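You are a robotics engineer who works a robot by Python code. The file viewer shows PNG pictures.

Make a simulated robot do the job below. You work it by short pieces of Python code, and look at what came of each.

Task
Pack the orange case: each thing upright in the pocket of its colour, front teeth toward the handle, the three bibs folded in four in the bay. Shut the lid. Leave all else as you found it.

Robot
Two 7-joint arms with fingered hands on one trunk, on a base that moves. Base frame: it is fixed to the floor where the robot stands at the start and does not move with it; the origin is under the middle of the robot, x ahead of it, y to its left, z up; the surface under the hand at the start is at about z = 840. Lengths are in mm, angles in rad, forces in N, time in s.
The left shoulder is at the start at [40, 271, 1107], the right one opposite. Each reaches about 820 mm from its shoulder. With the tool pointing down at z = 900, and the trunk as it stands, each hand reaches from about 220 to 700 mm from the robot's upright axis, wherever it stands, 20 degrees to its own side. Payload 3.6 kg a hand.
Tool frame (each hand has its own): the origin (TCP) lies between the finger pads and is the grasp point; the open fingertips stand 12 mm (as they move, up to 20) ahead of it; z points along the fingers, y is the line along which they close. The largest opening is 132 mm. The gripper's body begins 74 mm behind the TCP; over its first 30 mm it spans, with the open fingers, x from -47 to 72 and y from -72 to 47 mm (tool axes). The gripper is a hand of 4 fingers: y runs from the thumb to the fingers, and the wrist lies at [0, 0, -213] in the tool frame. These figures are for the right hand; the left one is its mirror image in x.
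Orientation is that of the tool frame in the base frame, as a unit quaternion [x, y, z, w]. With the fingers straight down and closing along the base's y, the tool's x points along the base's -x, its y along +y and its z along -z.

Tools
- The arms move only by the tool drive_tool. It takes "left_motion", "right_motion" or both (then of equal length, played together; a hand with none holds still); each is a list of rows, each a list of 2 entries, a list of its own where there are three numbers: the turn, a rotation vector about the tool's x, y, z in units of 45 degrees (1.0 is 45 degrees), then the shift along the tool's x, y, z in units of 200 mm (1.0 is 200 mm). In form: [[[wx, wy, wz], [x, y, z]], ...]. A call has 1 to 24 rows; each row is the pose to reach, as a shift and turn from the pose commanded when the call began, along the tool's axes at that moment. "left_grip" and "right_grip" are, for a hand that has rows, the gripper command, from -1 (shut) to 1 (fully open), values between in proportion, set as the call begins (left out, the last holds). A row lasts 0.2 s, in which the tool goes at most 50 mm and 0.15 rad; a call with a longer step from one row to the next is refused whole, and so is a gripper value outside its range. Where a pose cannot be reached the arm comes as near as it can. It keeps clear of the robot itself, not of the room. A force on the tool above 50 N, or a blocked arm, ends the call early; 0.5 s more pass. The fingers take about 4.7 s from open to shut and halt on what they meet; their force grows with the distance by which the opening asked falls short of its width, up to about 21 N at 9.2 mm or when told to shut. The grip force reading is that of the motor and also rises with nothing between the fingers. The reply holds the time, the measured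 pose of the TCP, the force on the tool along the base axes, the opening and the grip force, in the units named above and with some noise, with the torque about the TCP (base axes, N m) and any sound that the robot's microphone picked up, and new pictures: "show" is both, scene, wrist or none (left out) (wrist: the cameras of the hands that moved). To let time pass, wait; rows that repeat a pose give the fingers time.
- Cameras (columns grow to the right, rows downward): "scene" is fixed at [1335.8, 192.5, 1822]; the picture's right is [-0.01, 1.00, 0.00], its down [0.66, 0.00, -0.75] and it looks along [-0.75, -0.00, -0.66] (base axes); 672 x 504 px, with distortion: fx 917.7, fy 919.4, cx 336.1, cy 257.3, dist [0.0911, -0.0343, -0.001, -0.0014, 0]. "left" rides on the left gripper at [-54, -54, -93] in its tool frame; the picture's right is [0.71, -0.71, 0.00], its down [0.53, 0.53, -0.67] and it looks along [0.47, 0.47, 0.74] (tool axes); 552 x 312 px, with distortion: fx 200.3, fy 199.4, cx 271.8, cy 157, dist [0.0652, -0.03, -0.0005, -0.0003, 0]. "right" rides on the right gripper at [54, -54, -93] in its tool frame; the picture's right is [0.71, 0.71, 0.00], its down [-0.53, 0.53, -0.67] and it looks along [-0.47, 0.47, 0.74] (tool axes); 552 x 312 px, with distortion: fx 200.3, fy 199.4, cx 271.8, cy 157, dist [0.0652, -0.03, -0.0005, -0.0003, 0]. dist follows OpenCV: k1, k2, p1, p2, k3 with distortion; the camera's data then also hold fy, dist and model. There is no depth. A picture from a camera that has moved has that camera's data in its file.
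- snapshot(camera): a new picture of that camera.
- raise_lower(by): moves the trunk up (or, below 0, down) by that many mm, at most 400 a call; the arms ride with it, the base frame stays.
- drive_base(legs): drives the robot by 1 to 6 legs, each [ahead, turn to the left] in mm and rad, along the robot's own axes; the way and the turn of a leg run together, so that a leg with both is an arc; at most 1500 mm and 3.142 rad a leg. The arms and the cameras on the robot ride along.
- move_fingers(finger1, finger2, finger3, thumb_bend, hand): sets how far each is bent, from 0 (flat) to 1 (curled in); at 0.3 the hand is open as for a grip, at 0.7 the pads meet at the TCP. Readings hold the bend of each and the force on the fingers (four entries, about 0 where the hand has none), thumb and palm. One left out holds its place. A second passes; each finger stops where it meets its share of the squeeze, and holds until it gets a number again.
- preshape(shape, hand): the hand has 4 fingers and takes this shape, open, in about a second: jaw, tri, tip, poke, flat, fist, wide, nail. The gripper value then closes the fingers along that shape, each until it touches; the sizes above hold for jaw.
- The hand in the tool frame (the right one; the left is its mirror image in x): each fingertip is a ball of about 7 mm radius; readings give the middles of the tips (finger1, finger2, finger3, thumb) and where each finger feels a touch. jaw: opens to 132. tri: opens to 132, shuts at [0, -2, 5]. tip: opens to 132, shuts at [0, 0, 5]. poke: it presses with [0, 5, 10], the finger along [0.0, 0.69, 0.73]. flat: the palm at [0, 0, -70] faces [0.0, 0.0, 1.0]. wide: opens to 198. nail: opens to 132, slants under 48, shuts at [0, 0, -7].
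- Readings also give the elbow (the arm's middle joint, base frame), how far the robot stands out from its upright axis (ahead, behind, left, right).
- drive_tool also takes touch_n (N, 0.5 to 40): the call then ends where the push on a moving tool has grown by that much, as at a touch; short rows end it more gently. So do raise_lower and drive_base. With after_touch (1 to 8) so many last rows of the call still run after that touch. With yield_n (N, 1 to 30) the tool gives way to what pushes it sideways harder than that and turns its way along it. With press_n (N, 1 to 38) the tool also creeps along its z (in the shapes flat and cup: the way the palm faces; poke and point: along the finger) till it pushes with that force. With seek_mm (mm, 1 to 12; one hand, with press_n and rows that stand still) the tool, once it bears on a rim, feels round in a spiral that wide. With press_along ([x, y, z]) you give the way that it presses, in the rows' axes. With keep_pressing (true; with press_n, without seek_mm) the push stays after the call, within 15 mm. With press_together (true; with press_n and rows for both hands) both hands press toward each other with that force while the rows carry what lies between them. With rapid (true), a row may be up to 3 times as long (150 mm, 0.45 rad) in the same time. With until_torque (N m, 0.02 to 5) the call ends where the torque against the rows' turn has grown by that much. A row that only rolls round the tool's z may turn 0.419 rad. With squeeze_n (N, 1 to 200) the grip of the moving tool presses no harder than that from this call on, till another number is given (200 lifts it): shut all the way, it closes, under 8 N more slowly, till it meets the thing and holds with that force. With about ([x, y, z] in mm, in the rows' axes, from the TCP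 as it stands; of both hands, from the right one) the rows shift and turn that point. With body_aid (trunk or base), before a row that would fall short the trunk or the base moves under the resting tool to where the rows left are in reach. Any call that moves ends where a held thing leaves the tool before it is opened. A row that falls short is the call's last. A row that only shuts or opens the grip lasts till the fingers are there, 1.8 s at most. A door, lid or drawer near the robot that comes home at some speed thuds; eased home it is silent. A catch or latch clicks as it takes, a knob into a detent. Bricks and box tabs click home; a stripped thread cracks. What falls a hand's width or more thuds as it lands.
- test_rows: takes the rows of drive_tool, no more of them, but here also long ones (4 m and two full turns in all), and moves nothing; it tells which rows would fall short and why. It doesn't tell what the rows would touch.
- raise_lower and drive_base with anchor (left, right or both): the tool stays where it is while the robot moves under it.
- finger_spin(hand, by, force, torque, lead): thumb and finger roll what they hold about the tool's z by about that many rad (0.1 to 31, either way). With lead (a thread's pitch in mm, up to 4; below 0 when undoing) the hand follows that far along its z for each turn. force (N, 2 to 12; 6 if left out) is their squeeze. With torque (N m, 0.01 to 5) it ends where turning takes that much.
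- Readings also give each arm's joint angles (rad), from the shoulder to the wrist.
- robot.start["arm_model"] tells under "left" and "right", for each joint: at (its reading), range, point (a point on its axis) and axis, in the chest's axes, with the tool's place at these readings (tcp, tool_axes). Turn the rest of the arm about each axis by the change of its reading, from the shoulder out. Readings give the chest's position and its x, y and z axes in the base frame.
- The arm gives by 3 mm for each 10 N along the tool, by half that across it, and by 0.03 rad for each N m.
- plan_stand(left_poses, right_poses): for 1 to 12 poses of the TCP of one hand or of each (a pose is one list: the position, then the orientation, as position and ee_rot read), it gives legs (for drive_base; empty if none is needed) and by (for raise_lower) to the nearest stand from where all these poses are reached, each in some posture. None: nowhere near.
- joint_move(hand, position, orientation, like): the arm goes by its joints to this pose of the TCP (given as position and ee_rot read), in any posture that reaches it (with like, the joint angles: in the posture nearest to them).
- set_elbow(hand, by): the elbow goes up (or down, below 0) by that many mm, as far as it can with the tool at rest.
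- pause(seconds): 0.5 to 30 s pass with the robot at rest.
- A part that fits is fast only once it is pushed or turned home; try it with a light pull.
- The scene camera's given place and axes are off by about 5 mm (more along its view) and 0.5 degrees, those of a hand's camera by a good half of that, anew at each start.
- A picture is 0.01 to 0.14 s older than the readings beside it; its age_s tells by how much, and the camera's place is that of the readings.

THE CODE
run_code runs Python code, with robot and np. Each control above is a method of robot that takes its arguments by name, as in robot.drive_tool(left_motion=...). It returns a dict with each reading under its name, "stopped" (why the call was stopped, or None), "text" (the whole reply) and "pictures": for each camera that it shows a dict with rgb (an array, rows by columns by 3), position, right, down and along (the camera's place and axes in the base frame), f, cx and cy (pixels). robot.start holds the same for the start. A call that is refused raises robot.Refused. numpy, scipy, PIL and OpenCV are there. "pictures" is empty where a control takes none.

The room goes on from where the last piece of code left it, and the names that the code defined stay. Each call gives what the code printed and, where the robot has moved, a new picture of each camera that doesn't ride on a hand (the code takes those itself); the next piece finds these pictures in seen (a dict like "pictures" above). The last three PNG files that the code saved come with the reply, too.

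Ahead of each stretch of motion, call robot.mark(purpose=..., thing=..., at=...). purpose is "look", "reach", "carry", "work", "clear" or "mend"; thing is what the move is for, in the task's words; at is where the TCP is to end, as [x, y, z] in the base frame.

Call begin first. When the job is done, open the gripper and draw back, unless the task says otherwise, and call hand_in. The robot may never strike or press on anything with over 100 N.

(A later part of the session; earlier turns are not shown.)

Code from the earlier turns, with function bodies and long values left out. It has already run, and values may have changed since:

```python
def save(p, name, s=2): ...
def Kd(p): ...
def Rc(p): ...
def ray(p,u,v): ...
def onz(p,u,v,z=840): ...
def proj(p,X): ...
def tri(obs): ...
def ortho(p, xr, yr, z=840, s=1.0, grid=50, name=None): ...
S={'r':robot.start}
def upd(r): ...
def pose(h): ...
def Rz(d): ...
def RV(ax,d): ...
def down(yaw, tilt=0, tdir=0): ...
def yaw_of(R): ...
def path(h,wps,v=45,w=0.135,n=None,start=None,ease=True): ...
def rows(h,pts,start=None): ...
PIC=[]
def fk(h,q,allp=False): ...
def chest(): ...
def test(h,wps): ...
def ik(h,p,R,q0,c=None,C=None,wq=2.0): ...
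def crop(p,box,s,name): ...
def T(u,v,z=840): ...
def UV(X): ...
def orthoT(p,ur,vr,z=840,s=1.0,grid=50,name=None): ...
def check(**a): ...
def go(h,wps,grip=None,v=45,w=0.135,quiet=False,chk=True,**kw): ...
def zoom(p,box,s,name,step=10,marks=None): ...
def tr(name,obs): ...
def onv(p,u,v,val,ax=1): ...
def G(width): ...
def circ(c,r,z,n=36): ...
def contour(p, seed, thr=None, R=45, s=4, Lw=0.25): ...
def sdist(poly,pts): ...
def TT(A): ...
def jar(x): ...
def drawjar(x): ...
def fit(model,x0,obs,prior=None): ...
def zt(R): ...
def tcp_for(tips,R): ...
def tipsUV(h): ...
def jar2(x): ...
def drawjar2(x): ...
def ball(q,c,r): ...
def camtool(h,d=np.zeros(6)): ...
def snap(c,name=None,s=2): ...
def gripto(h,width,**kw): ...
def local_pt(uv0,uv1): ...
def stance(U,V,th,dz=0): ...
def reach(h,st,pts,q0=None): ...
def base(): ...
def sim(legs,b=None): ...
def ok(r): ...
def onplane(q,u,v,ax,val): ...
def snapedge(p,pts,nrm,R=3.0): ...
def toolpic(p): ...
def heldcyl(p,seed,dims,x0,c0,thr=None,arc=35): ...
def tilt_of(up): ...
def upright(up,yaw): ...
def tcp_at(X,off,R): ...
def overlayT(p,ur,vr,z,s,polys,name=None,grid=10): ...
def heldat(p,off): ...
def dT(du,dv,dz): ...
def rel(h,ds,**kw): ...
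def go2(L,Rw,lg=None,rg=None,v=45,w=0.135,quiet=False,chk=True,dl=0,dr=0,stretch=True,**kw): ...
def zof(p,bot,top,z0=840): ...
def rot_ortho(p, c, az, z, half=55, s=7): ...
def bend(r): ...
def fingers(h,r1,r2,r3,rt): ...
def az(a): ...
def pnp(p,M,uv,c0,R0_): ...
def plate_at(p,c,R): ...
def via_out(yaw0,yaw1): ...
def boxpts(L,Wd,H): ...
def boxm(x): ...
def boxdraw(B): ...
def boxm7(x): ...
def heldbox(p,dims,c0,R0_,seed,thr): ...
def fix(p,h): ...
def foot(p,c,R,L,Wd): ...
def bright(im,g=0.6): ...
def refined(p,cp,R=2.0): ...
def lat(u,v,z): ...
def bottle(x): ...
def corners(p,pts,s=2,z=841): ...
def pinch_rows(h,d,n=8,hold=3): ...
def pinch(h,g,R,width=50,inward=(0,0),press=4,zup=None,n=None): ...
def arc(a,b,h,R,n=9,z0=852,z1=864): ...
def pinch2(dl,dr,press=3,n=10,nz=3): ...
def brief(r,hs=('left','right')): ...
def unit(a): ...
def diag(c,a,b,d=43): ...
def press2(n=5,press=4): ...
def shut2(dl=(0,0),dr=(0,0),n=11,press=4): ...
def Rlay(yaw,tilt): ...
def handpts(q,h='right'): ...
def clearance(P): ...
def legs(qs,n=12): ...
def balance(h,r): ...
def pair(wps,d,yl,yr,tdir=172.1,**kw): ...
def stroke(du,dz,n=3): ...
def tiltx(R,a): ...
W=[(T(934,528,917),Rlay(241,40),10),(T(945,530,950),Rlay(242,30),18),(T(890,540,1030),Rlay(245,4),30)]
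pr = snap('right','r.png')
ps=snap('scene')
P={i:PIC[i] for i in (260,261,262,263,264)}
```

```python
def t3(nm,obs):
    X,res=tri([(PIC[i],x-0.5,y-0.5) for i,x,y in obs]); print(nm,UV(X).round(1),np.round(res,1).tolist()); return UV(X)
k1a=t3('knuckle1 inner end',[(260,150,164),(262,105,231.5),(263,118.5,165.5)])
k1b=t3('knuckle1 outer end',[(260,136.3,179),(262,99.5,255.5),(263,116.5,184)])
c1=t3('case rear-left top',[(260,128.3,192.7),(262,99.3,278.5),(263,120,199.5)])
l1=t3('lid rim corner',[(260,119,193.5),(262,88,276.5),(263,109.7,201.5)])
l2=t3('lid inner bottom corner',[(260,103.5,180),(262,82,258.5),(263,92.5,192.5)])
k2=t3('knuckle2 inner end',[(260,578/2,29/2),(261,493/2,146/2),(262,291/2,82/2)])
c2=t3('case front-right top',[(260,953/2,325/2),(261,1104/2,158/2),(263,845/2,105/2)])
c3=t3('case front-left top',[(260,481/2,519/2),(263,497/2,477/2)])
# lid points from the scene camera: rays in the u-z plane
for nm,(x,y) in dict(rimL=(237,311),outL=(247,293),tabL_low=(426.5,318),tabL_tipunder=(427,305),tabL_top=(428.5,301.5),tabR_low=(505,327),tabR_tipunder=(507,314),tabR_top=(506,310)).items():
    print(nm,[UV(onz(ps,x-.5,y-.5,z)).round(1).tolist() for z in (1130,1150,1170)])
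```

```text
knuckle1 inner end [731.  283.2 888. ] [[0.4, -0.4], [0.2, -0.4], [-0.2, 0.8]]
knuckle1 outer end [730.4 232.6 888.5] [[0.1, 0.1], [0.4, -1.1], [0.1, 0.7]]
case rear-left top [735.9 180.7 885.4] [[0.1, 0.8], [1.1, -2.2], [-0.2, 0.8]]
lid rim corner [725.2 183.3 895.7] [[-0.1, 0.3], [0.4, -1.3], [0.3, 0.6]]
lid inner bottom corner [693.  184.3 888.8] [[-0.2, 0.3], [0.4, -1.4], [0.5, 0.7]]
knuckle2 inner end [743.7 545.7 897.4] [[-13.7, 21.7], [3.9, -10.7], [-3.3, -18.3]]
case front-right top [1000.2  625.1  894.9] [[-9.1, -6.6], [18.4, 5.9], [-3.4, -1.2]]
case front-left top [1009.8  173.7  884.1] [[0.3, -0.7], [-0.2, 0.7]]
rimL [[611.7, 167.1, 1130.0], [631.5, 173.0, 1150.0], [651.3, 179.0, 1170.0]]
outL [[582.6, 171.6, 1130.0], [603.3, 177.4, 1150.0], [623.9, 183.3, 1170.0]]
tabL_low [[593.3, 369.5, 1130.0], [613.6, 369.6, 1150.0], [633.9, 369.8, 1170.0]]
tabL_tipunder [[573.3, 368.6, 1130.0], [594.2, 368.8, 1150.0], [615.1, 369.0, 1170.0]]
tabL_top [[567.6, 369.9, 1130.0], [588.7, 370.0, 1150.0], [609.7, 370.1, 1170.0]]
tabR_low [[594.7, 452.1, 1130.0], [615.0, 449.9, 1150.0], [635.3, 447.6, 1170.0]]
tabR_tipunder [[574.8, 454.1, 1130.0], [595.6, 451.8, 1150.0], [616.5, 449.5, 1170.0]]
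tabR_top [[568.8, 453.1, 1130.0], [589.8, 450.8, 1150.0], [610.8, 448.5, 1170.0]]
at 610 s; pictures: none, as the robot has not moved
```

```python
HG=dict(u=735.0,v=407.0,z=888.0,az=-1.5,r=291.0,n=35.0)
def lidpt(th,r=None,n=None,dv=0):
    r=HG['r'] if r is None else r; n=HG['n'] if n is None else n
    t=np.radians(th); a=np.radians(HG['az']); e=np.array([np.cos(a),np.sin(a),0]); ev=np.array([-np.sin(a),np.cos(a),0]); z=np.array([0,0,1.])
    return np.array([HG['u'],HG['v'],HG['z']])+r*(np.cos(t)*e+np.sin(t)*z)+n*(-np.sin(t)*e+np.cos(t)*z)+dv*ev
def Rlid(al,yaw=170.6): return down(yaw,90-al,170.6)
R=Rlid(55); print([np.round(UV(R.apply(a))-UV([0,0,0]),2).tolist() for a in np.eye(3)])
p0=lidpt(110); print(p0, lidpt(0))
al=lambda th: 65-15*th/110
W=[(T(800,450,1130),Rlay(200,25)),(T(*(p0+70*np.array([np.cos(np.radians(50)),0,np.sin(np.radians(50))]))),Rlid(50))]+[(T(*lidpt(th)),Rlid(al(th))) for th in range(110,-1,-10)]
print(test('right',W)['text'])
```

```text
[[0.82, -0.02, -0.57], [-0.03, -1.0, -0.0], [-0.57, 0.02, -0.82]]
[ 602.6  410.5 1149.5] [1025.9  399.4  923. ]
right hand would fall short: row 12, 13, 14 (row 12: joint 1, 4 at its end (1 is at the shoulder); short by 7.0 mm and 0.0 rad; the last pose is in reach with the trunk moved by 50.0 mm; with body_aid the robot looks for a place from which the rows are in reach)
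right hand would fall short: row 12, 13, 14 (row 12: joint 1, 4 at its end (1 is at the shoulder); short by 7.0 mm and 0.0 rad; the last pose is in reach with the trunk moved by 50.0 mm; with body_aid the robot looks for a place from which the rows are in reach)
right fingertips at the last pose, as now bent (base frame): [[1153.0, 242.0, 886.0], [1066.0, 236.0, 917.0], [990.0, 268.0, 971.0], [1072.0, 275.0, 917.0]]
at 610 s; pictures: scene
```

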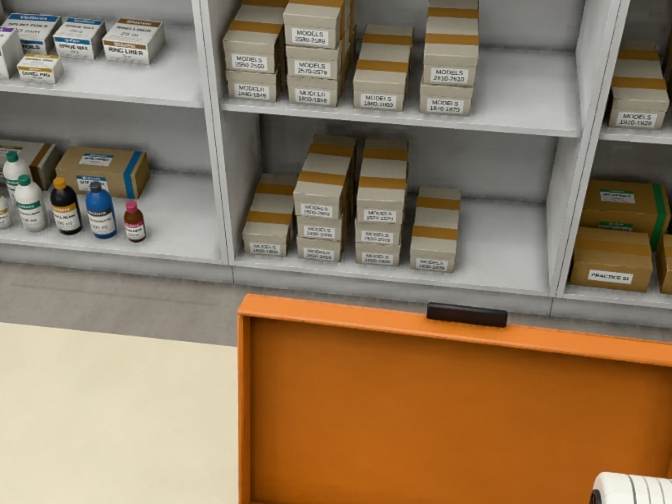

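```python
for dz in (100,150,200):
  for a1 in (58,66):
    al=lambda th: a1-(a1-50)*th/110
    W=[(T(800,450,1130),Rlay(200,25)),(T(*(p0+70*np.array([np.cos(np.radians(50)),0,np.sin(np.radians(50))]))),Rlid(50))]+[(T(*lidpt(th)),Rlid(al(th))) for th in range(110,-1,-10)]
    W=[(np.array(p)-[0,0,dz if i else 0],R) for i,(p,R) in enumerate(W)]
    print(dz,a1,test('right',W)['text'].split('\n')[0])
```

```text
right hand would fall short: row 10, 11, 12, 13, 14 (row 10: joint 2, 4 at its end (1 is at the shoulder); short by 3.0 mm and 0.0 rad; another posture of the arm reaches the last pose; with body_aid the robot looks for a place from which the rows are in reach)
100 58 right hand would fall short: row 10, 11, 12, 13, 14 (row 10: joint 2, 4 at its end (1 is at the shoulder); short by 3.0 mm and 0.0 rad; another posture of the arm reaches the last pose; with body_aid the robot looks for a place from which the rows are in reach)
right hand would fall short: row 11, 12, 13, 14 (row 11: joint 2, 4 at its end (1 is at the shoulder); short by 25.0 mm and 0.017 rad; another posture of the arm reaches the last pose; with body_aid the robot looks for a place from which the rows are in reach)
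100 66 right hand would fall short: row 11, 12, 13, 14 (row 11: joint 2, 4 at its end (1 is at the shoulder); short by 25.0 mm and 0.017 rad; another posture of the arm reaches the last pose; with body_aid the robot looks for a place from which the rows are in reach)
right hand would fall short: row 11, 12, 13, 14 (row 11: joint 2, 4 at its end (1 is at the shoulder); short by 35.0 mm and 0.0 rad; another posture of the arm reaches the last pose; with body_aid the robot looks for a place from which the rows are in reach)
150 58 right hand would fall short: row 11, 12, 13, 14 (row 11: joint 2, 4 at its end (1 is at the shoulder); short by 35.0 mm and 0.0 rad; another posture of the arm reaches the last pose; with body_aid the robot looks for a place from which the rows are in reach)
right hand would fall short: row 14 (row 14: joint 3, 5 at its end (1 is at the shoulder); short by 44.0 mm and 0.017 rad; another posture of the arm reaches the last pose; with body_aid the robot looks for a place from which the rows are in reach)
150 66 right hand would fall short: row 14 (row 14: joint 3, 5 at its end (1 is at the shoulder); short by 44.0 mm and 0.017 rad; another posture of the arm reaches the last pose; with body_aid the robot looks for a place from which the rows are in reach)
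right hand would fall short: row 12, 13, 14 (row 12: joint 3, 4, 5 at its end (1 is at the shoulder); short by 35.0 mm and 0.0 rad; another posture of the arm reaches the last pose; with body_aid the robot looks for a place from which the rows are in reach)
200 58 right hand would fall short: row 12, 13, 14 (row 12: joint 3, 4, 5 at its end (1 is at the shoulder); short by 35.0 mm and 0.0 rad; another posture of the arm reaches the last pose; with body_aid the robot looks for a place from which the rows are in reach)
right hand would fall short: row 12, 13, 14 (row 12: joint 5, 7 at its end (1 is at the shoulder); short by 10.0 mm and 0.0 rad; another posture of the arm reaches the last pose; with body_aid the robot looks for a place from which the rows are in reach)
200 66 right hand would fall short: row 12, 13, 14 (row 12: joint 5, 7 at its end (1 is at the shoulder); short by 10.0 mm and 0.0 rad; another posture of the arm reaches the last pose; with body_aid the robot looks for a place from which the rows are in reach)
at 610 s; pictures: scene
```

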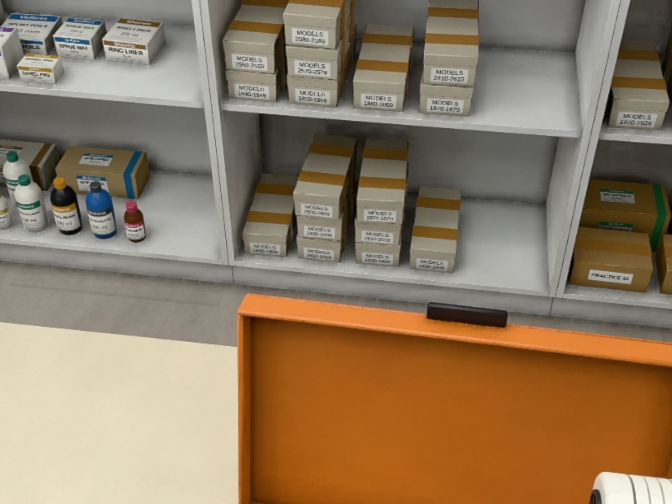

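```python
import io, contextlib
def qtest(h,W):
    with contextlib.redirect_stdout(io.StringIO()):
        t=test(h,W)['text']
    return t.split('\n')[0][:170]
for du,dz,a0,a1 in ((0,0,50,72),(0,0,50,78),(0,30,50,78),(0,-50,50,75),(40,0,48,70),(40,0,48,76),(70,0,45,70),(70,40,45,70)):
    al=lambda th: a1-(a1-a0)*th/110
    W=[(T(800,450,1130),Rlay(200,25)),(T(*(p0+70*np.array([np.cos(np.radians(a0)),0,np.sin(np.radians(a0))]))),Rlid(a0))]+[(T(*lidpt(th)),Rlid(al(th))) for th in list(range(110,-1,-10))+[-2]]
    W=[(np.array(p)-(np.array(dT(du,0,dz)) if i else 0),R) for i,(p,R) in enumerate(W)]
    print(du,dz,a0,a1,qtest('right',W))
```

```text
0 0 50 72 right hand would fall short: row 13, 14, 15 (row 13: joint 1, 4 at its end (1 is at the shoulder); short by 10.0 mm and 0.0 rad; the last pose is in reach with the trunk 
0 0 50 78 every row is in reach
0 30 50 78 every row is in reach
0 -50 50 75 right hand would fall short: row 13, 14, 15 (row 13: joint 2, 4 at its end (1 is at the shoulder); short by 18.0 mm and 0.017 rad; another posture of the arm reaches the 
40 0 48 70 every row is in reach
40 0 48 76 every row is in reach
70 0 45 70 every row is in reach
70 40 45 70 every row is in reach
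at 610 s; pictures: scene
```

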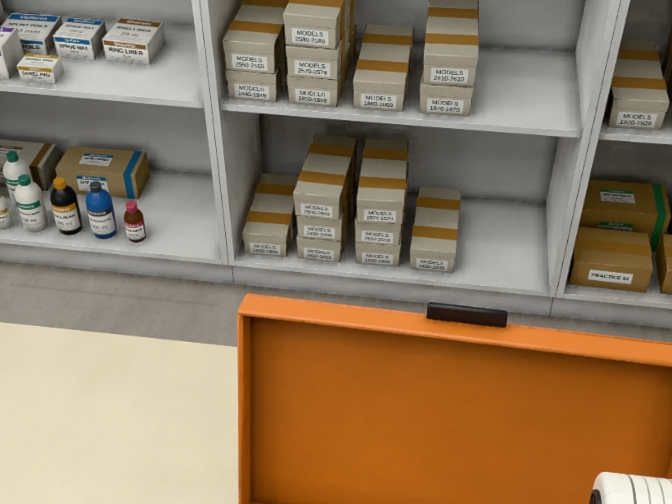

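```python
robot.mark(purpose='reach', thing='lid of the orange case', at=list(T(660,410,1222)))
r=upd(robot.drive_base(legs=[[-45,0]])); brief(S['r'])
a0=52
back=lambda d,a: d*np.array([np.cos(np.radians(a)),0,np.sin(np.radians(a))])
W=[(T(850,470,1130),Rlay(205,24)),(T(760,420,1200),Rlid(a0))]
print(test('right',W)['text'])
r=go('right',W,grip=G(104))
pr=snap('right','r.png')
```

```text
t 611.4 stopped: None | base [1290.2  -65.4  179.9]
  left uv [ 892.4 -345.1 1005.1] yaw -110.0 lean 0.3 F [-0.8, 0.7, -2.2] w 63.3 gf 0.0 q [2.28, 1.24, -2.26, 2.08, -1.09, 1.06, 0.69]
  right uv [ 932.5  540.1 1030.1] yaw -115.2 lean 3.7 F [0.2, -0.1, -0.1] w 27.4 gf 0.0 q [1.2, 1.95, -1.22, 1.66, -1.26, 1.45, 0.31]
every row is in reach
every row is in reach
right fingertips at the last pose, as now bent (base frame): [[884.0, 299.0, 1148.0], [806.0, 292.0, 1197.0], [744.0, 323.0, 1268.0], [812.0, 332.0, 1197.0]]
t 615.2 stopped: None | base [1290.   -65.3  179.9]
  right uv [ 762.1  420.1 1200.5] yaw -189.4 lean 38.2 F [0.0, 0.1, -0.2] w 101.4 gf 0.1 q [1.41, 1.63, -0.87, 1.61, -1.55, 1.38, 1.98]
pic 265 right cam uv [ 862.1  473.4 1241.3]
at 615 s; pictures: scene, r.png
```

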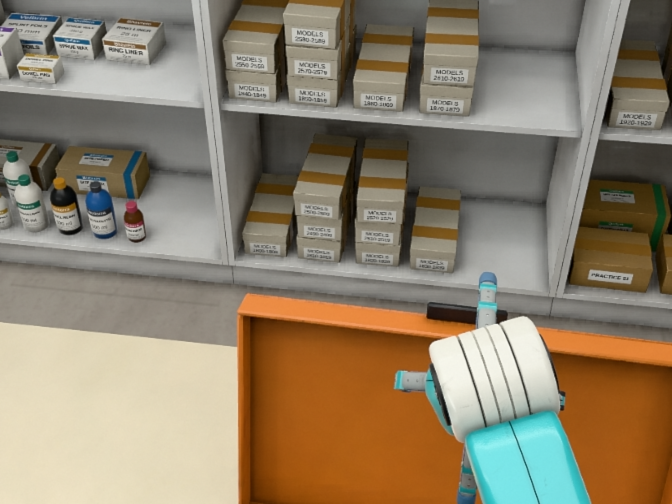

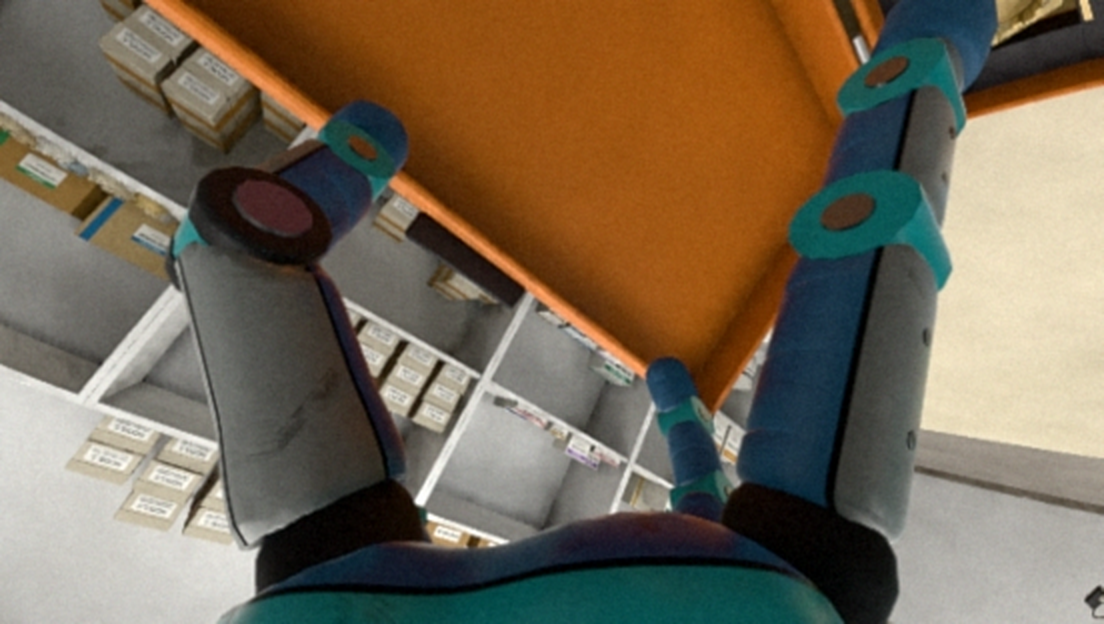

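```python
zoom(pr,(190,90,280,165),11,'a.png')
robot.mark(purpose='reach', thing='lid of the orange case', at=list(T(*(p0+back(55,a0)))))
W=[(T(*(p0+back(85,a0)+[15,0,-8])),Rlid(a0),32),(T(*(p0+back(55,a0))),Rlid(a0),18)]
print(test('right',W)['text'])
r=go('right',W)
pr=snap('right','r.png')
```

```text
every row is in reach
every row is in reach
right fingertips at the last pose, as now bent (base frame): [[759.0, 307.0, 1140.0], [674.0, 261.0, 1188.0], [618.0, 330.0, 1259.0], [693.0, 377.0, 1189.0]]
t 616.8 stopped: None | base [1290.   -65.3  179.9]
  right uv [ 636.4  410.7 1192. ] yaw -189.4 lean 38.1 F [0.2, 0.1, -0.3] w 101.4 gf 0.1 q [1.58, 1.21, -0.98, 1.02, -1.71, 1.36, 1.77]
pic 266 right cam uv [ 736.2  463.7 1233.7]
at 617 s; pictures: scene, a.png, r.png
```

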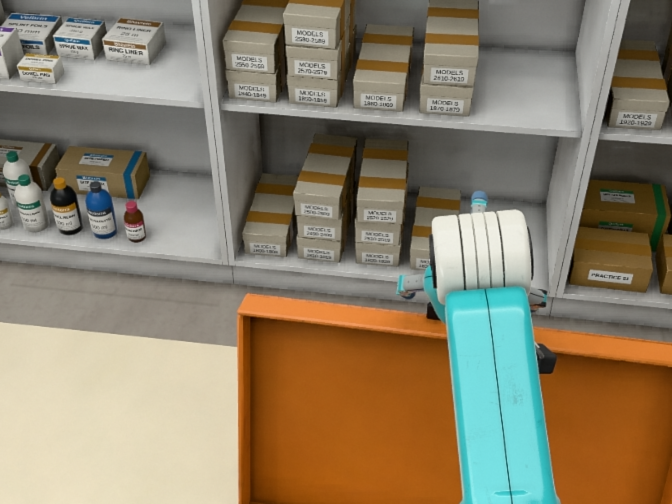

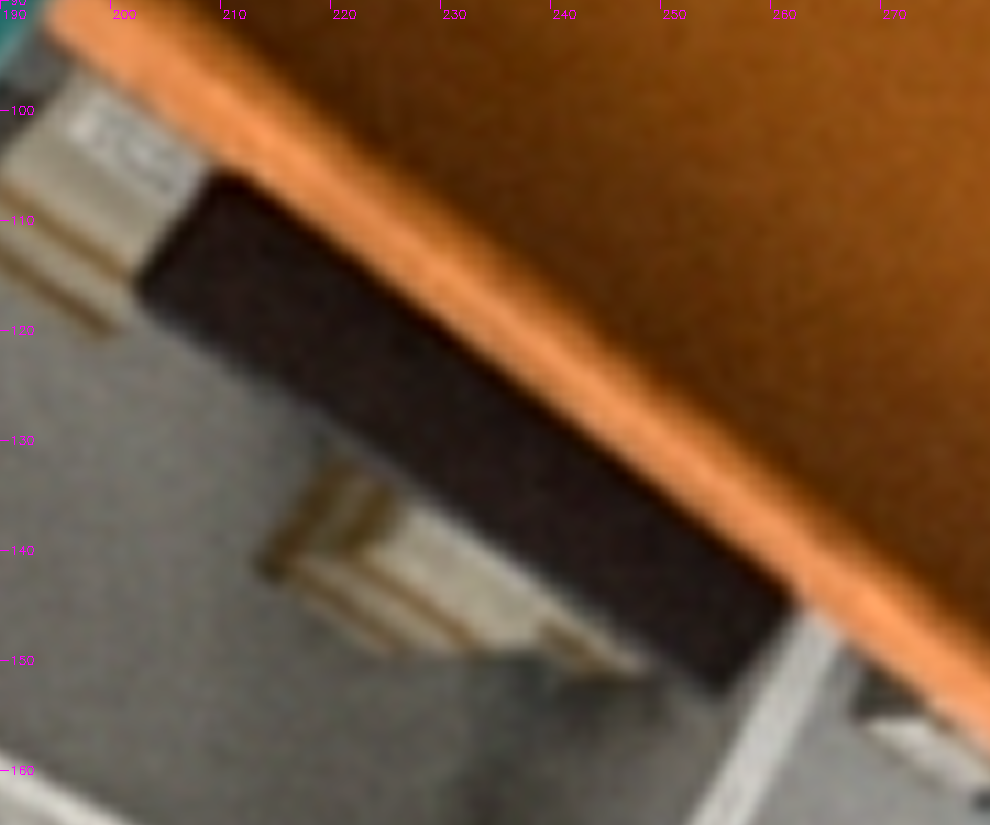

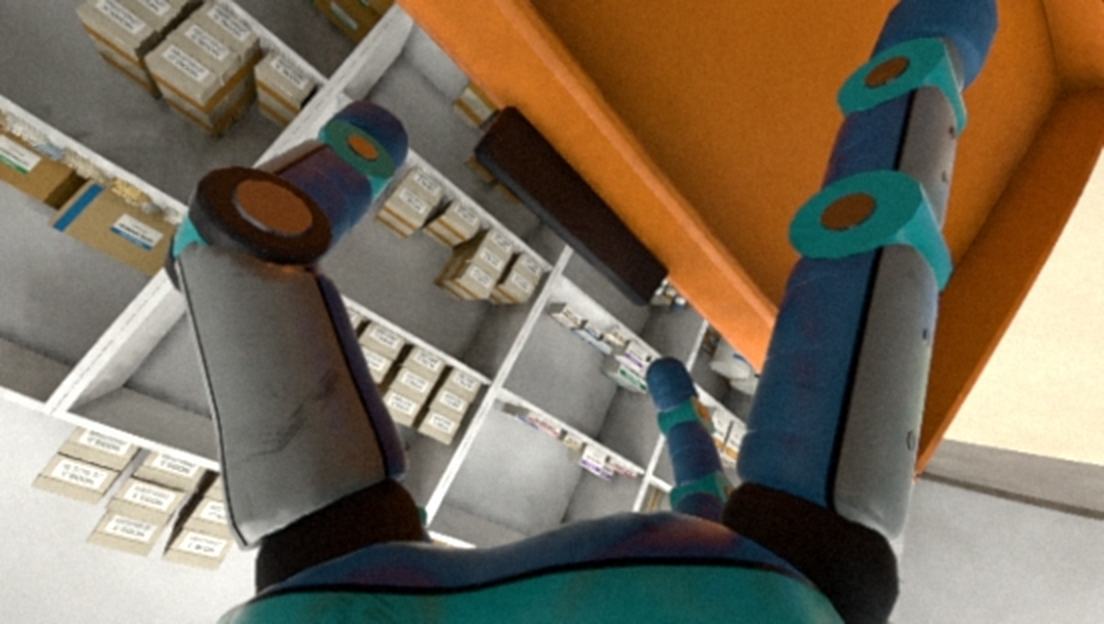

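```python
zoom(pr,(228,45,345,160),9,'a.png')
print(tipsUV('right'), S['r']['right_fingertips'])
```

```text
[[ 709.   408.9 1139.6]
 [ 632.3  350.9 1188. ]
 [ 567.1  413.  1259. ]
 [ 634.6  469.  1187.9]] [[89.5, 0.0, -3.5], [0.4, 59.9, 4.6], [-95.9, -0.7, -10.0], [0.0, -58.3, 5.4]]
at 617 s; pictures: a.png
```

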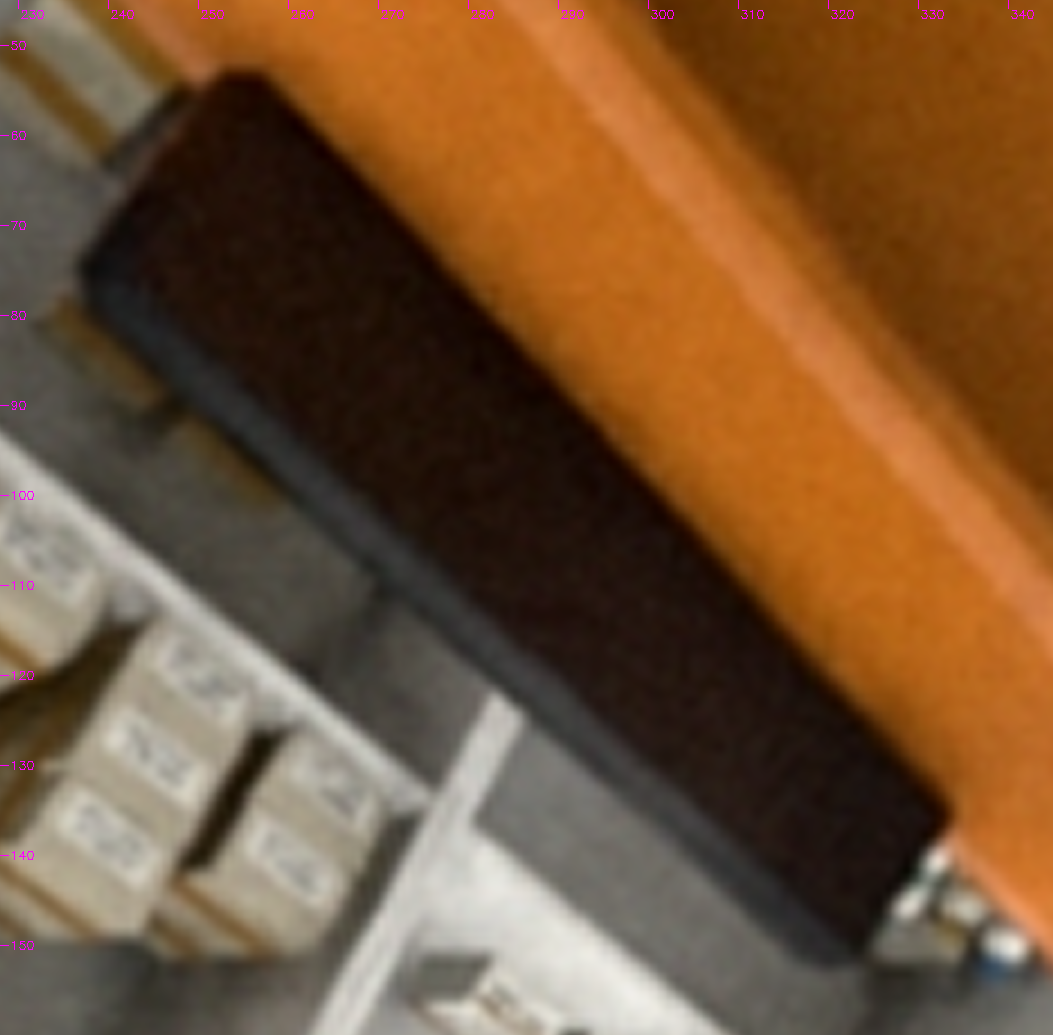

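```python
A=t3('R root',[(265,210.5,104.5),(266,256.5,50.5)])
B=t3('R tip under',[(265,202,116.3),(266,240.5,73.5)])
C=t3('L root',[(265,262.5,144.5),(266,334.5,135.5)])
D=t3('L tip under',[(265,255.5,154),(266,323.5,151)])
t3('R root+s',[(265,210.5,104.5),(266,256.5,50.5),(264,505,327)])
t3('L root+s',[(265,262.5,144.5),(266,334.5,135.5),(264,426.5,318)])
def tolid(X,th=110):
    o=lidpt(th,0,0); er=lidpt(th,1,0)-o; en=lidpt(th,0,1)-o; ev=lidpt(th,0,0,1)-o; d=np.array(X)-o
    return np.round([d@er,d@en,d@ev],1)
for X in (A,B,C,D): print(tolid(X))
# predicted pixels of a model of the tab
for nm,(r_,n_,dv) in dict(Rroot=(281,31,40),Rtip=(297,31,40),Rtop=(297,39,40),Lroot=(281,31,-40),Ltip=(297,31,-40),Ltop=(297,39,-40),rim=(281,-2,0)).items():
    X=T(*lidpt(110,r_,n_,dv)); print(nm,[(np.array(proj(PIC[i],X)).ravel()+.5).round(1).tolist() for i in (265,266,264)])
```

```text
R root [ 641.5  452.1 1156.6] [[0.7, 0.6], [-1.2, -1.3]]
R tip under [ 640.2  452.3 1172.8] [[0.7, 0.6], [-1.3, -1.4]]
L root [ 638.3  374.7 1157. ] [[0.0, 0.3], [-0.1, -0.5]]
L tip under [ 636.7  376.6 1172.1] [[-0.0, -0.1], [0.0, 0.2]]
R root+s [ 618.4  449.8 1146.1] [[1.4, -0.4], [-7.8, 7.1], [-0.6, 5.0]]
L root+s [ 625.6  368.5 1153.4] [[-0.0, 1.2], [-6.9, 2.1], [-1.7, 5.7]]
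[284.8  -3.   42.6]
[300.5  -7.3  42.8]
[285.6  -2.  -34.8]
[300.3  -5.6 -33. ]
Rroot [[211.8, 102.4], [246.5, 57.0], [504.4, 330.0]]
Rtip [[204.1, 112.7], [232.6, 75.9], [506.3, 316.0]]
Rtop [[203.6, 112.1], [230.3, 76.7], [506.2, 312.8]]
Lroot [[259.5, 138.9], [316.5, 127.3], [426.9, 320.6]]
Ltip [[252.8, 147.8], [305.4, 141.8], [428.4, 306.7]]
Ltop [[251.3, 146.5], [300.9, 139.9], [428.9, 303.6]]
rim [[243.6, 125.7], [308.3, 97.7], [464.5, 339.0]]
at 617 s; pictures: none, as the robot has not moved
```

```python
pr=snap('right','r.png'); i2=len(PIC)-1
from scipy.optimize import least_squares
print(S['r']['text'].split('robot x')[1][:160])
def pp(i,X): return np.array(proj(PIC[i],T(*X))).ravel()+.5
print('knuckle in 265',pp(265,(731,283.2,888)),pp(265,(730.4,232.6,888.5)),' lid inner corner in 266',pp(266,(693,184.3,888.8)))
zoom(PIC[265],(405,0,455,50),12,'a.png'); zoom(pr,(440,15,552,250),4,'b.png')
obs=[(265,'root',1,210.5,104.5),(266,'root',1,256.5,50.5),(265,'tip',1,202,116.3),(266,'tip',1,240.5,73.5),(265,'root',-1,262.5,144.5),(266,'root',-1,334.5,135.5),(265,'tip',-1,255.5,154),(266,'tip',-1,323.5,151),(266,'top',1,235.5,76.5),(266,'top',-1,320,153.5)]
for wfix in (None,80):
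    def res(x):
        th,r0,pro,dv,w,tk=x; out=[]
        if wfix: w=wfix
        for i,k,s,a,b in obs:
            X=lidpt(th,r0+(0 if k=='root' else pro),30+(tk if k=='top' else 0),dv+s*w/2); out+=list(pp(i,X)-[a,b])
        return np.array(out+[0.01*(x[4]-80)])
    f=least_squares(res,[105,281,16,0,80,8]); print(wfix,f.x.round(1),np.round(f.fun,1))
    th,r0,pro,dv,w,tk=f.x; print('root',lidpt(th,r0,30,dv).round(1),'pinch',lidpt(th,r0+10,34,dv).round(1))
```

```text
pic 267 right cam uv [ 736.2  463.7 1233.7]
, y, heading: [1268.8, -242.0, 3.002]
stands out: [730.0, 250.0, 540.0, 560.0]
chest position: [1260.9, -241.2, 1139.2]
chest axes: [[-0.9896, 0.1399, -0.0322],
knuckle in 265 [424.4  20.3] [436.5  47.4]  lid inner corner in 266 [525.3  46.8]
None [103.3 283.8  15.6   4.   76.3   4.5] [ 0.8  1.3 -0.9  0.1  0.9  1.  -1.5  0.5  0.1  0.1  0.9 -0.9  0.3  0.6
  0.2  1.5  1.  -1.1 -0.4 -2.  -0. ]
root [ 640.8  413.5 1157.3] pinch [ 634.6  413.6 1166.1]
80 [104.3 282.4  16.1   1.7  80.    4.3] [ 1.3  0.3 -1.6  0.4  1.4  0.1 -2.2  0.6  1.8  0.1  0.7 -0.4  1.9  0.7
 -0.1  1.7  0.6 -1.2 -0.3 -1.8  0. ]
root [ 636.5  411.3 1154.3] pinch [ 630.1  411.5 1163. ]
at 617 s; pictures: r.png, a.png, b.png
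```

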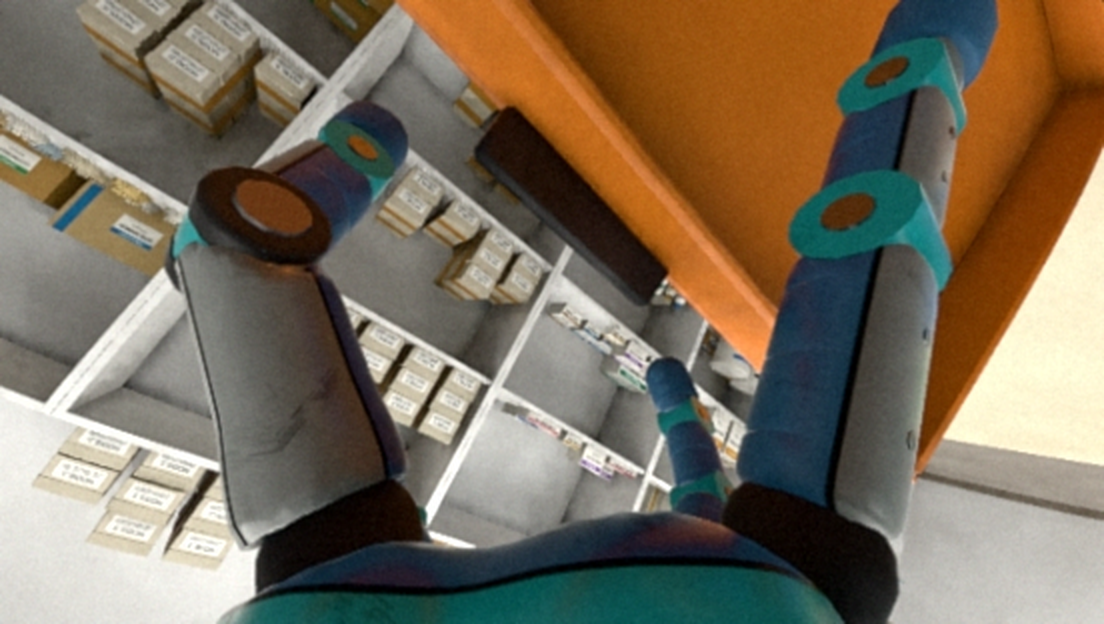

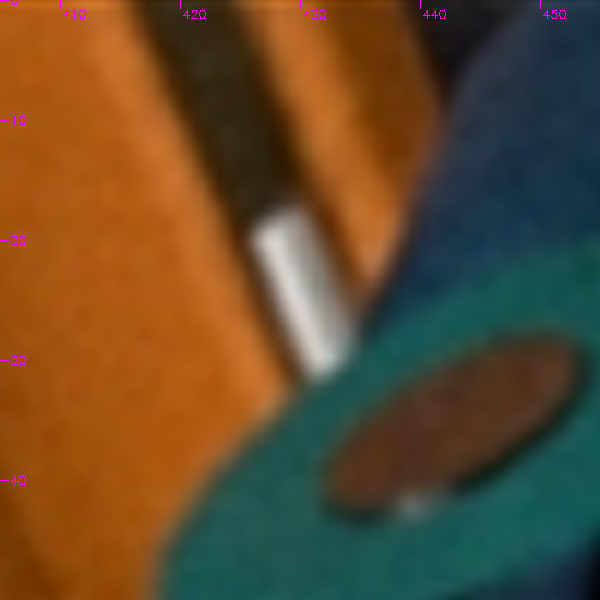

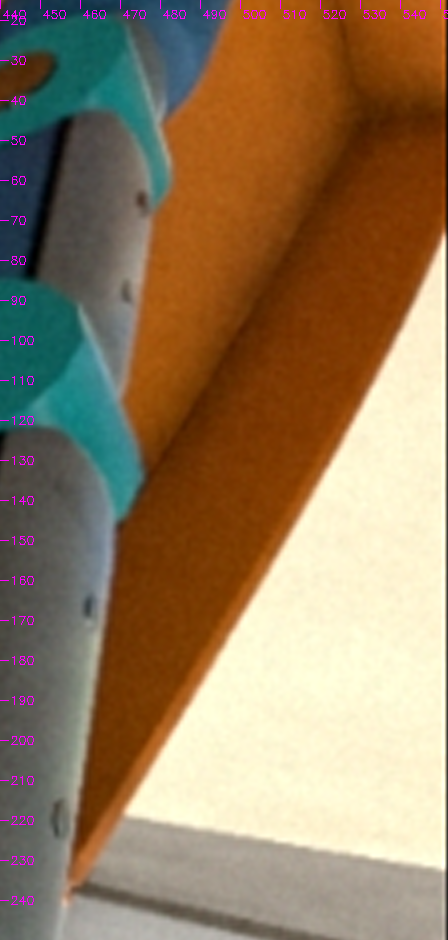

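```python
Pn=lidpt(104.3,282.4+10.5,34,1.7); print(Pn)
tc=Pn+back(5,a0)
robot.mark(purpose='reach', thing='lid of the orange case', at=list(T(*tc)))
r=go('right',[(T(*tc),Rlid(a0),9)],grip=G(92))
pr=snap('right','r.png'); i3=len(PIC)-1
print(tipsUV('right'))
zoom(pr,(160,45,370,225),5,'a.png')
```

```text
[ 629.8  411.5 1163.4]
t 618.5 stopped: None | base [1290.   -65.3  179.9]
  right uv [ 632.6  411.3 1167.7] yaw -189.4 lean 38.1 F [0.2, 0.0, -0.2] w 93.2 gf 0.1 q [1.53, 1.22, -0.98, 1.06, -1.71, 1.31, 1.79]
pic 268 right cam uv [ 732.6  464.6 1209. ]
[[ 705.2  409.6 1115.3]
 [ 627.4  358.5 1162.9]
 [ 562.5  413.4 1232.1]
 [ 631.5  463.6 1164.1]]
at 618 s; pictures: scene, r.png, a.png
```

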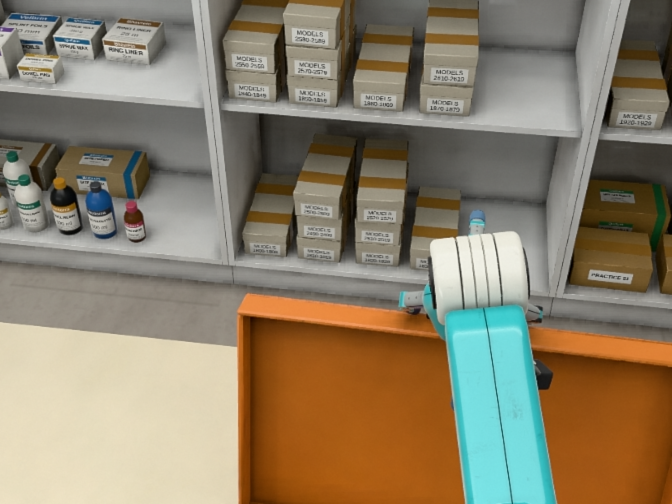

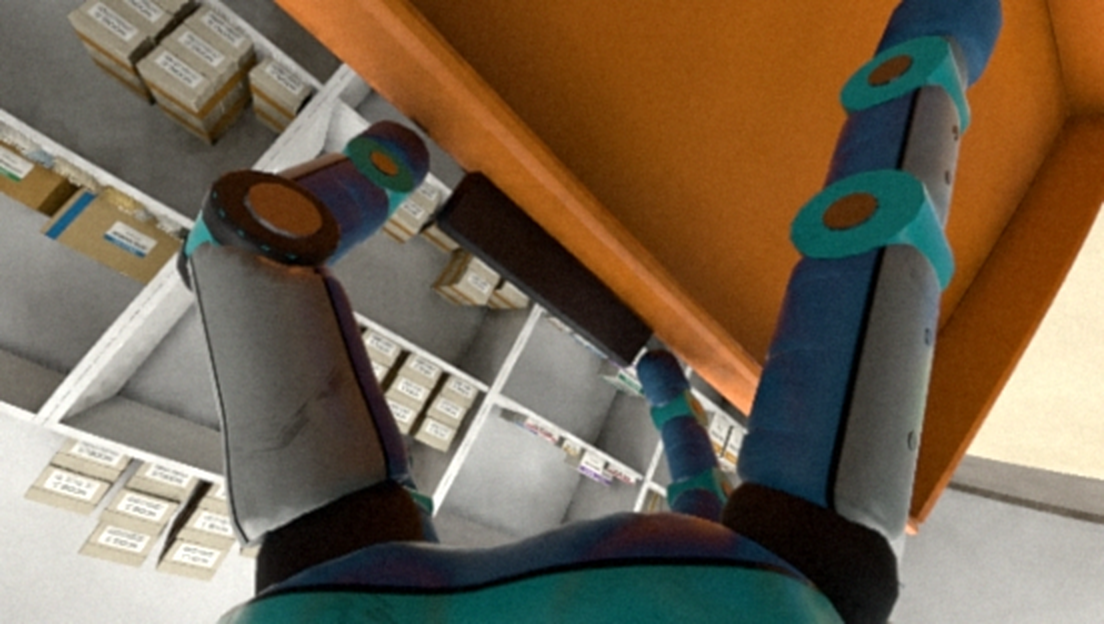

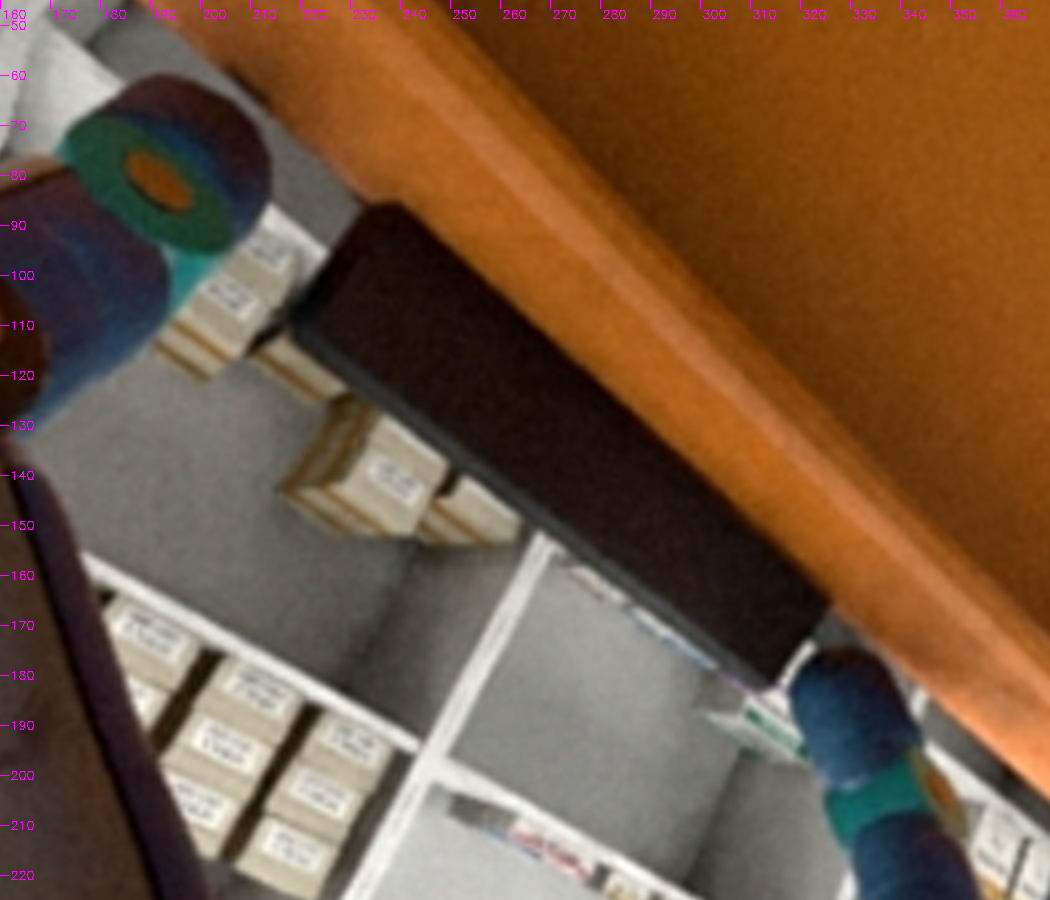

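```python
A=t3('R root',[(267,256.5,50.5),(268,238,83.5)]);B=t3('R tip',[(267,240.5,73.5),(268,219.5,107)]);C=t3('L root',[(267,334.5,135.5),(268,326.5,165.5)]);D=t3('L tip',[(267,323.5,151),(268,314.5,181.5)])
obs2=[o for o in obs if o[0]==266]+[(268,'root',1,238,83.5),(268,'tip',1,219.5,107),(268,'top',1,216,109.5),(268,'root',-1,326.5,165.5),(268,'tip',-1,314.5,181.5),(268,'top',-1,312.5,184)]
for wfix in (None,80):
    def res(x):
        th,r0,pro,dv,w,tk=x; out=[]
        if wfix: w=wfix
        for i,k,s,a,b in obs2:
            X=lidpt(th,r0+(0 if k=='root' else pro),30+(tk if k=='top' else 0),dv+s*w/2); out+=list(pp(i,X)-[a,b])
        return np.array(out+[0.01*(x[4]-80)])
    f=least_squares(res,[105,281,16,0,80,8]); print(wfix,f.x.round(1),np.round(f.fun,1))
    th,r0,pro,dv,w,tk=f.x; print('root',lidpt(th,r0,30,dv).round(1),'pinch',lidpt(th,r0+10.5,34,dv).round(1))
for X in tipsUV('right')[[1,3]]: print(X,pp(268,X))
ps=snap('scene'); zoom(ps,(390,280,560,340),6,'a.png')
```

```text
R root [ 640.4  451.2 1155.8] [[-0.2, -0.1], [0.2, 0.1]]
R tip [ 634.1  451.1 1169.1] [[-0.7, -0.6], [0.8, 0.6]]
L root [ 638.1  374.4 1157.2] [[-0.1, -0.0], [0.2, 0.0]]
L tip [ 632.3  373.1 1169.4] [[-0.3, -0.1], [0.4, 0.1]]
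None [104.  282.8  15.8   2.3  78.9   3.6] [-1.4  0.5 -1.8  0.6  0.6 -0.6 -0.   1.5  1.3 -1.4  0.3 -1.9 -0.8  0.3
 -0.6  2.1  1.5 -0.4  1.2 -1.2  0.7  1.9 -0.5 -2.3 -0. ]
root [ 637.4  411.8 1155.1] pinch [ 631.   412.  1164.3]
80 [104.3 282.4  16.    1.5  80.    3.6] [-1.5  0.7 -2.   0.8  0.7 -0.3 -0.1  1.7  1.2 -1.2  0.3 -1.6 -0.7  0.
 -0.5  1.8  1.6 -0.6  1.3 -1.3  0.8  1.7 -0.4 -2.4  0. ]
root [ 636.3  411.1 1154.3] pinch [ 629.8  411.3 1163.4]
[ 627.4  358.5 1162.9] [325.7 182.7]
[ 631.5  463.6 1164.1] [202.1  84.2]
pic 269 scene cam uv [1296.7  374.3 1822. ]
at 618 s; pictures: a.png
```

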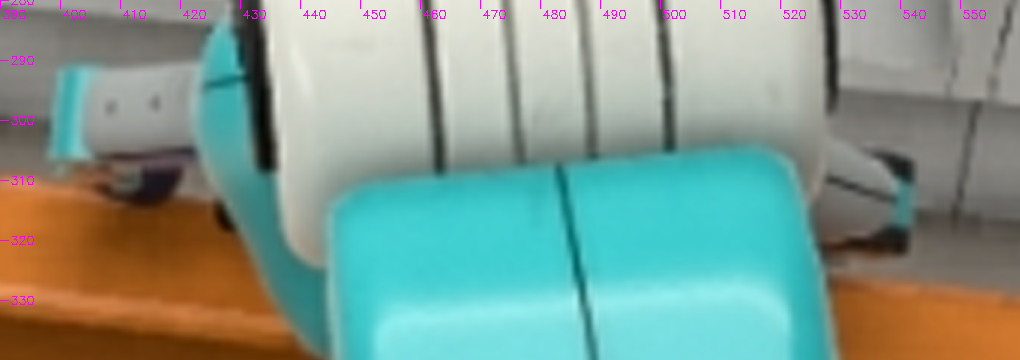

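```python
robot.mark(purpose='work', thing='lid of the orange case', at=list(T(*tc)))
tc=tc+np.array([1.5,0,0.0])
fz=np.array(S['r']['right_force'])
p_,R_=pose('right')
d=Rlid(a0).inv().apply(np.array(dT(1.5,0,0)))/200
r=upd(robot.drive_tool(right_motion=[[[0,0,0],list(d)]]*6,right_grip=-1)); r=S['r']; brief(r,('right',))
print(r['right_finger forces'], tipsUV('right'))
print([l for l in r['text'].split('\n') if 'touch' in l or 'sound' in l])
pr=snap('right','r.png')
```

```text
t 620.1 stopped: None | base [1290.   -65.3  179.9]
  right uv [ 633.4  410.3 1167.7] yaw -189.3 lean 38.0 F [-1.2, -1.4, -0.1] w 73.3 gf 20.7 q [1.52, 1.22, -0.98, 1.07, -1.71, 1.32, 1.79]
[0.1, 20.2, 0.0, 0.1, 18.4, 0.0] [[ 706.1  408.7 1115.4]
 [ 628.9  368.1 1163.4]
 [ 566.   411.7 1222.6]
 [ 631.4  454.2 1163.4]]
['right_touch: [-, [0.2, 40.1, 5.1], -, [-0.6, -40.2, 4.9]]']
pic 270 right cam uv [ 733.2  463.3 1209.2]
at 620 s; pictures: scene, r.png
```

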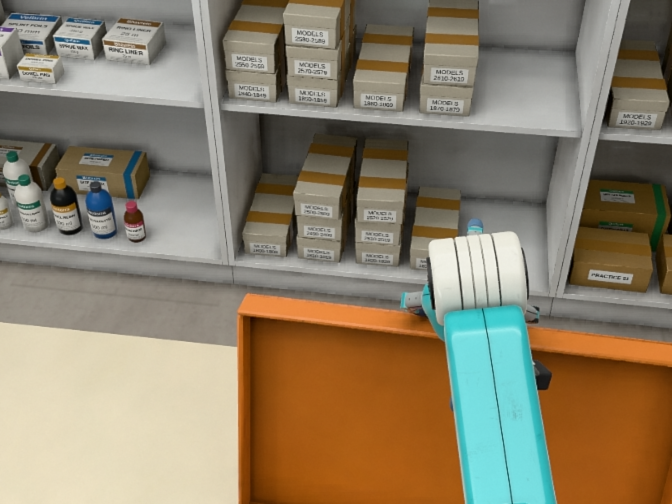

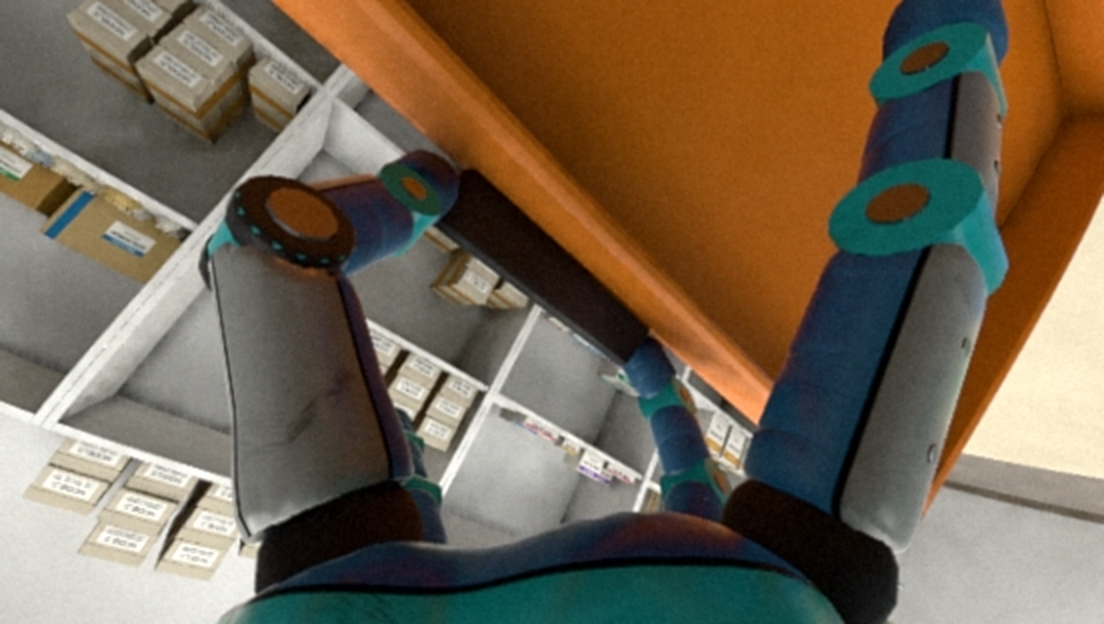

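```python
HG['u']=736.5
Pc=tipsUV('right')[[1,3]].mean(0); TH0=104.3
rr,nn,dvv=tolid(Pc,TH0); print(rr,nn,dvv)
al=lambda th: 74-22*th/TH0
ARC=dict(r=rr,n=nn,dv=dvv)
def arcpose(th,dr=0): return (T(*(lidpt(th,ARC['r']+dr,ARC['n'],ARC['dv'])+back(5,al(th)))),Rlid(al(th)))
def lidforce(th):
    F=UV(np.array(S['r']['right_force'])-fz)-UV([0,0,0]); o=lidpt(th,0,0)
    print('force along r, n, v:',np.round([F@(lidpt(th,1,0)-o),F@(lidpt(th,0,1)-o),F@(lidpt(th,0,0,1)-o)],1),[l for l in S['r']['text'].split('\n') if 'touch' in l or 'sound' in l or 'hear' in l])
print(qtest('right',[arcpose(t) for t in list(range(100,-1,-10))+[-2]]))
robot.mark(purpose='work', thing='lid of the orange case', at=list(arcpose(70)[0]))
ths=[103.5,102,99.5,96.5,93,89.5,86,82.5,79,75.5,72.5,70.5,70]
r=upd(robot.drive_tool(right_motion=rows('right',[arcpose(t) for t in ths]))); brief(S['r'],('right',)); lidforce(70)
pr=snap('right','r.png')
```

```text
293.2 35.1 1.4
every row is in reach
t 623.0 stopped: None | base [1290.   -65.3  179.9]
  right uv [ 806.8  406.2 1180.3] yaw -189.4 lean 30.9 F [-1.2, -2.4, -1.6] w 81.8 gf 21.4 q [1.4, 1.7, -0.87, 1.74, -1.46, 1.47, 2.04]
force along r, n, v: [-1.7  0.5 -2.6] ['right_touch: [-, [-0.3, 40.8, 5.2], -, [0.3, -39.9, 4.8]]']
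pic 271 right cam uv [ 900.7  459.5 1233.5]
at 623 s; pictures: scene, r.png
```

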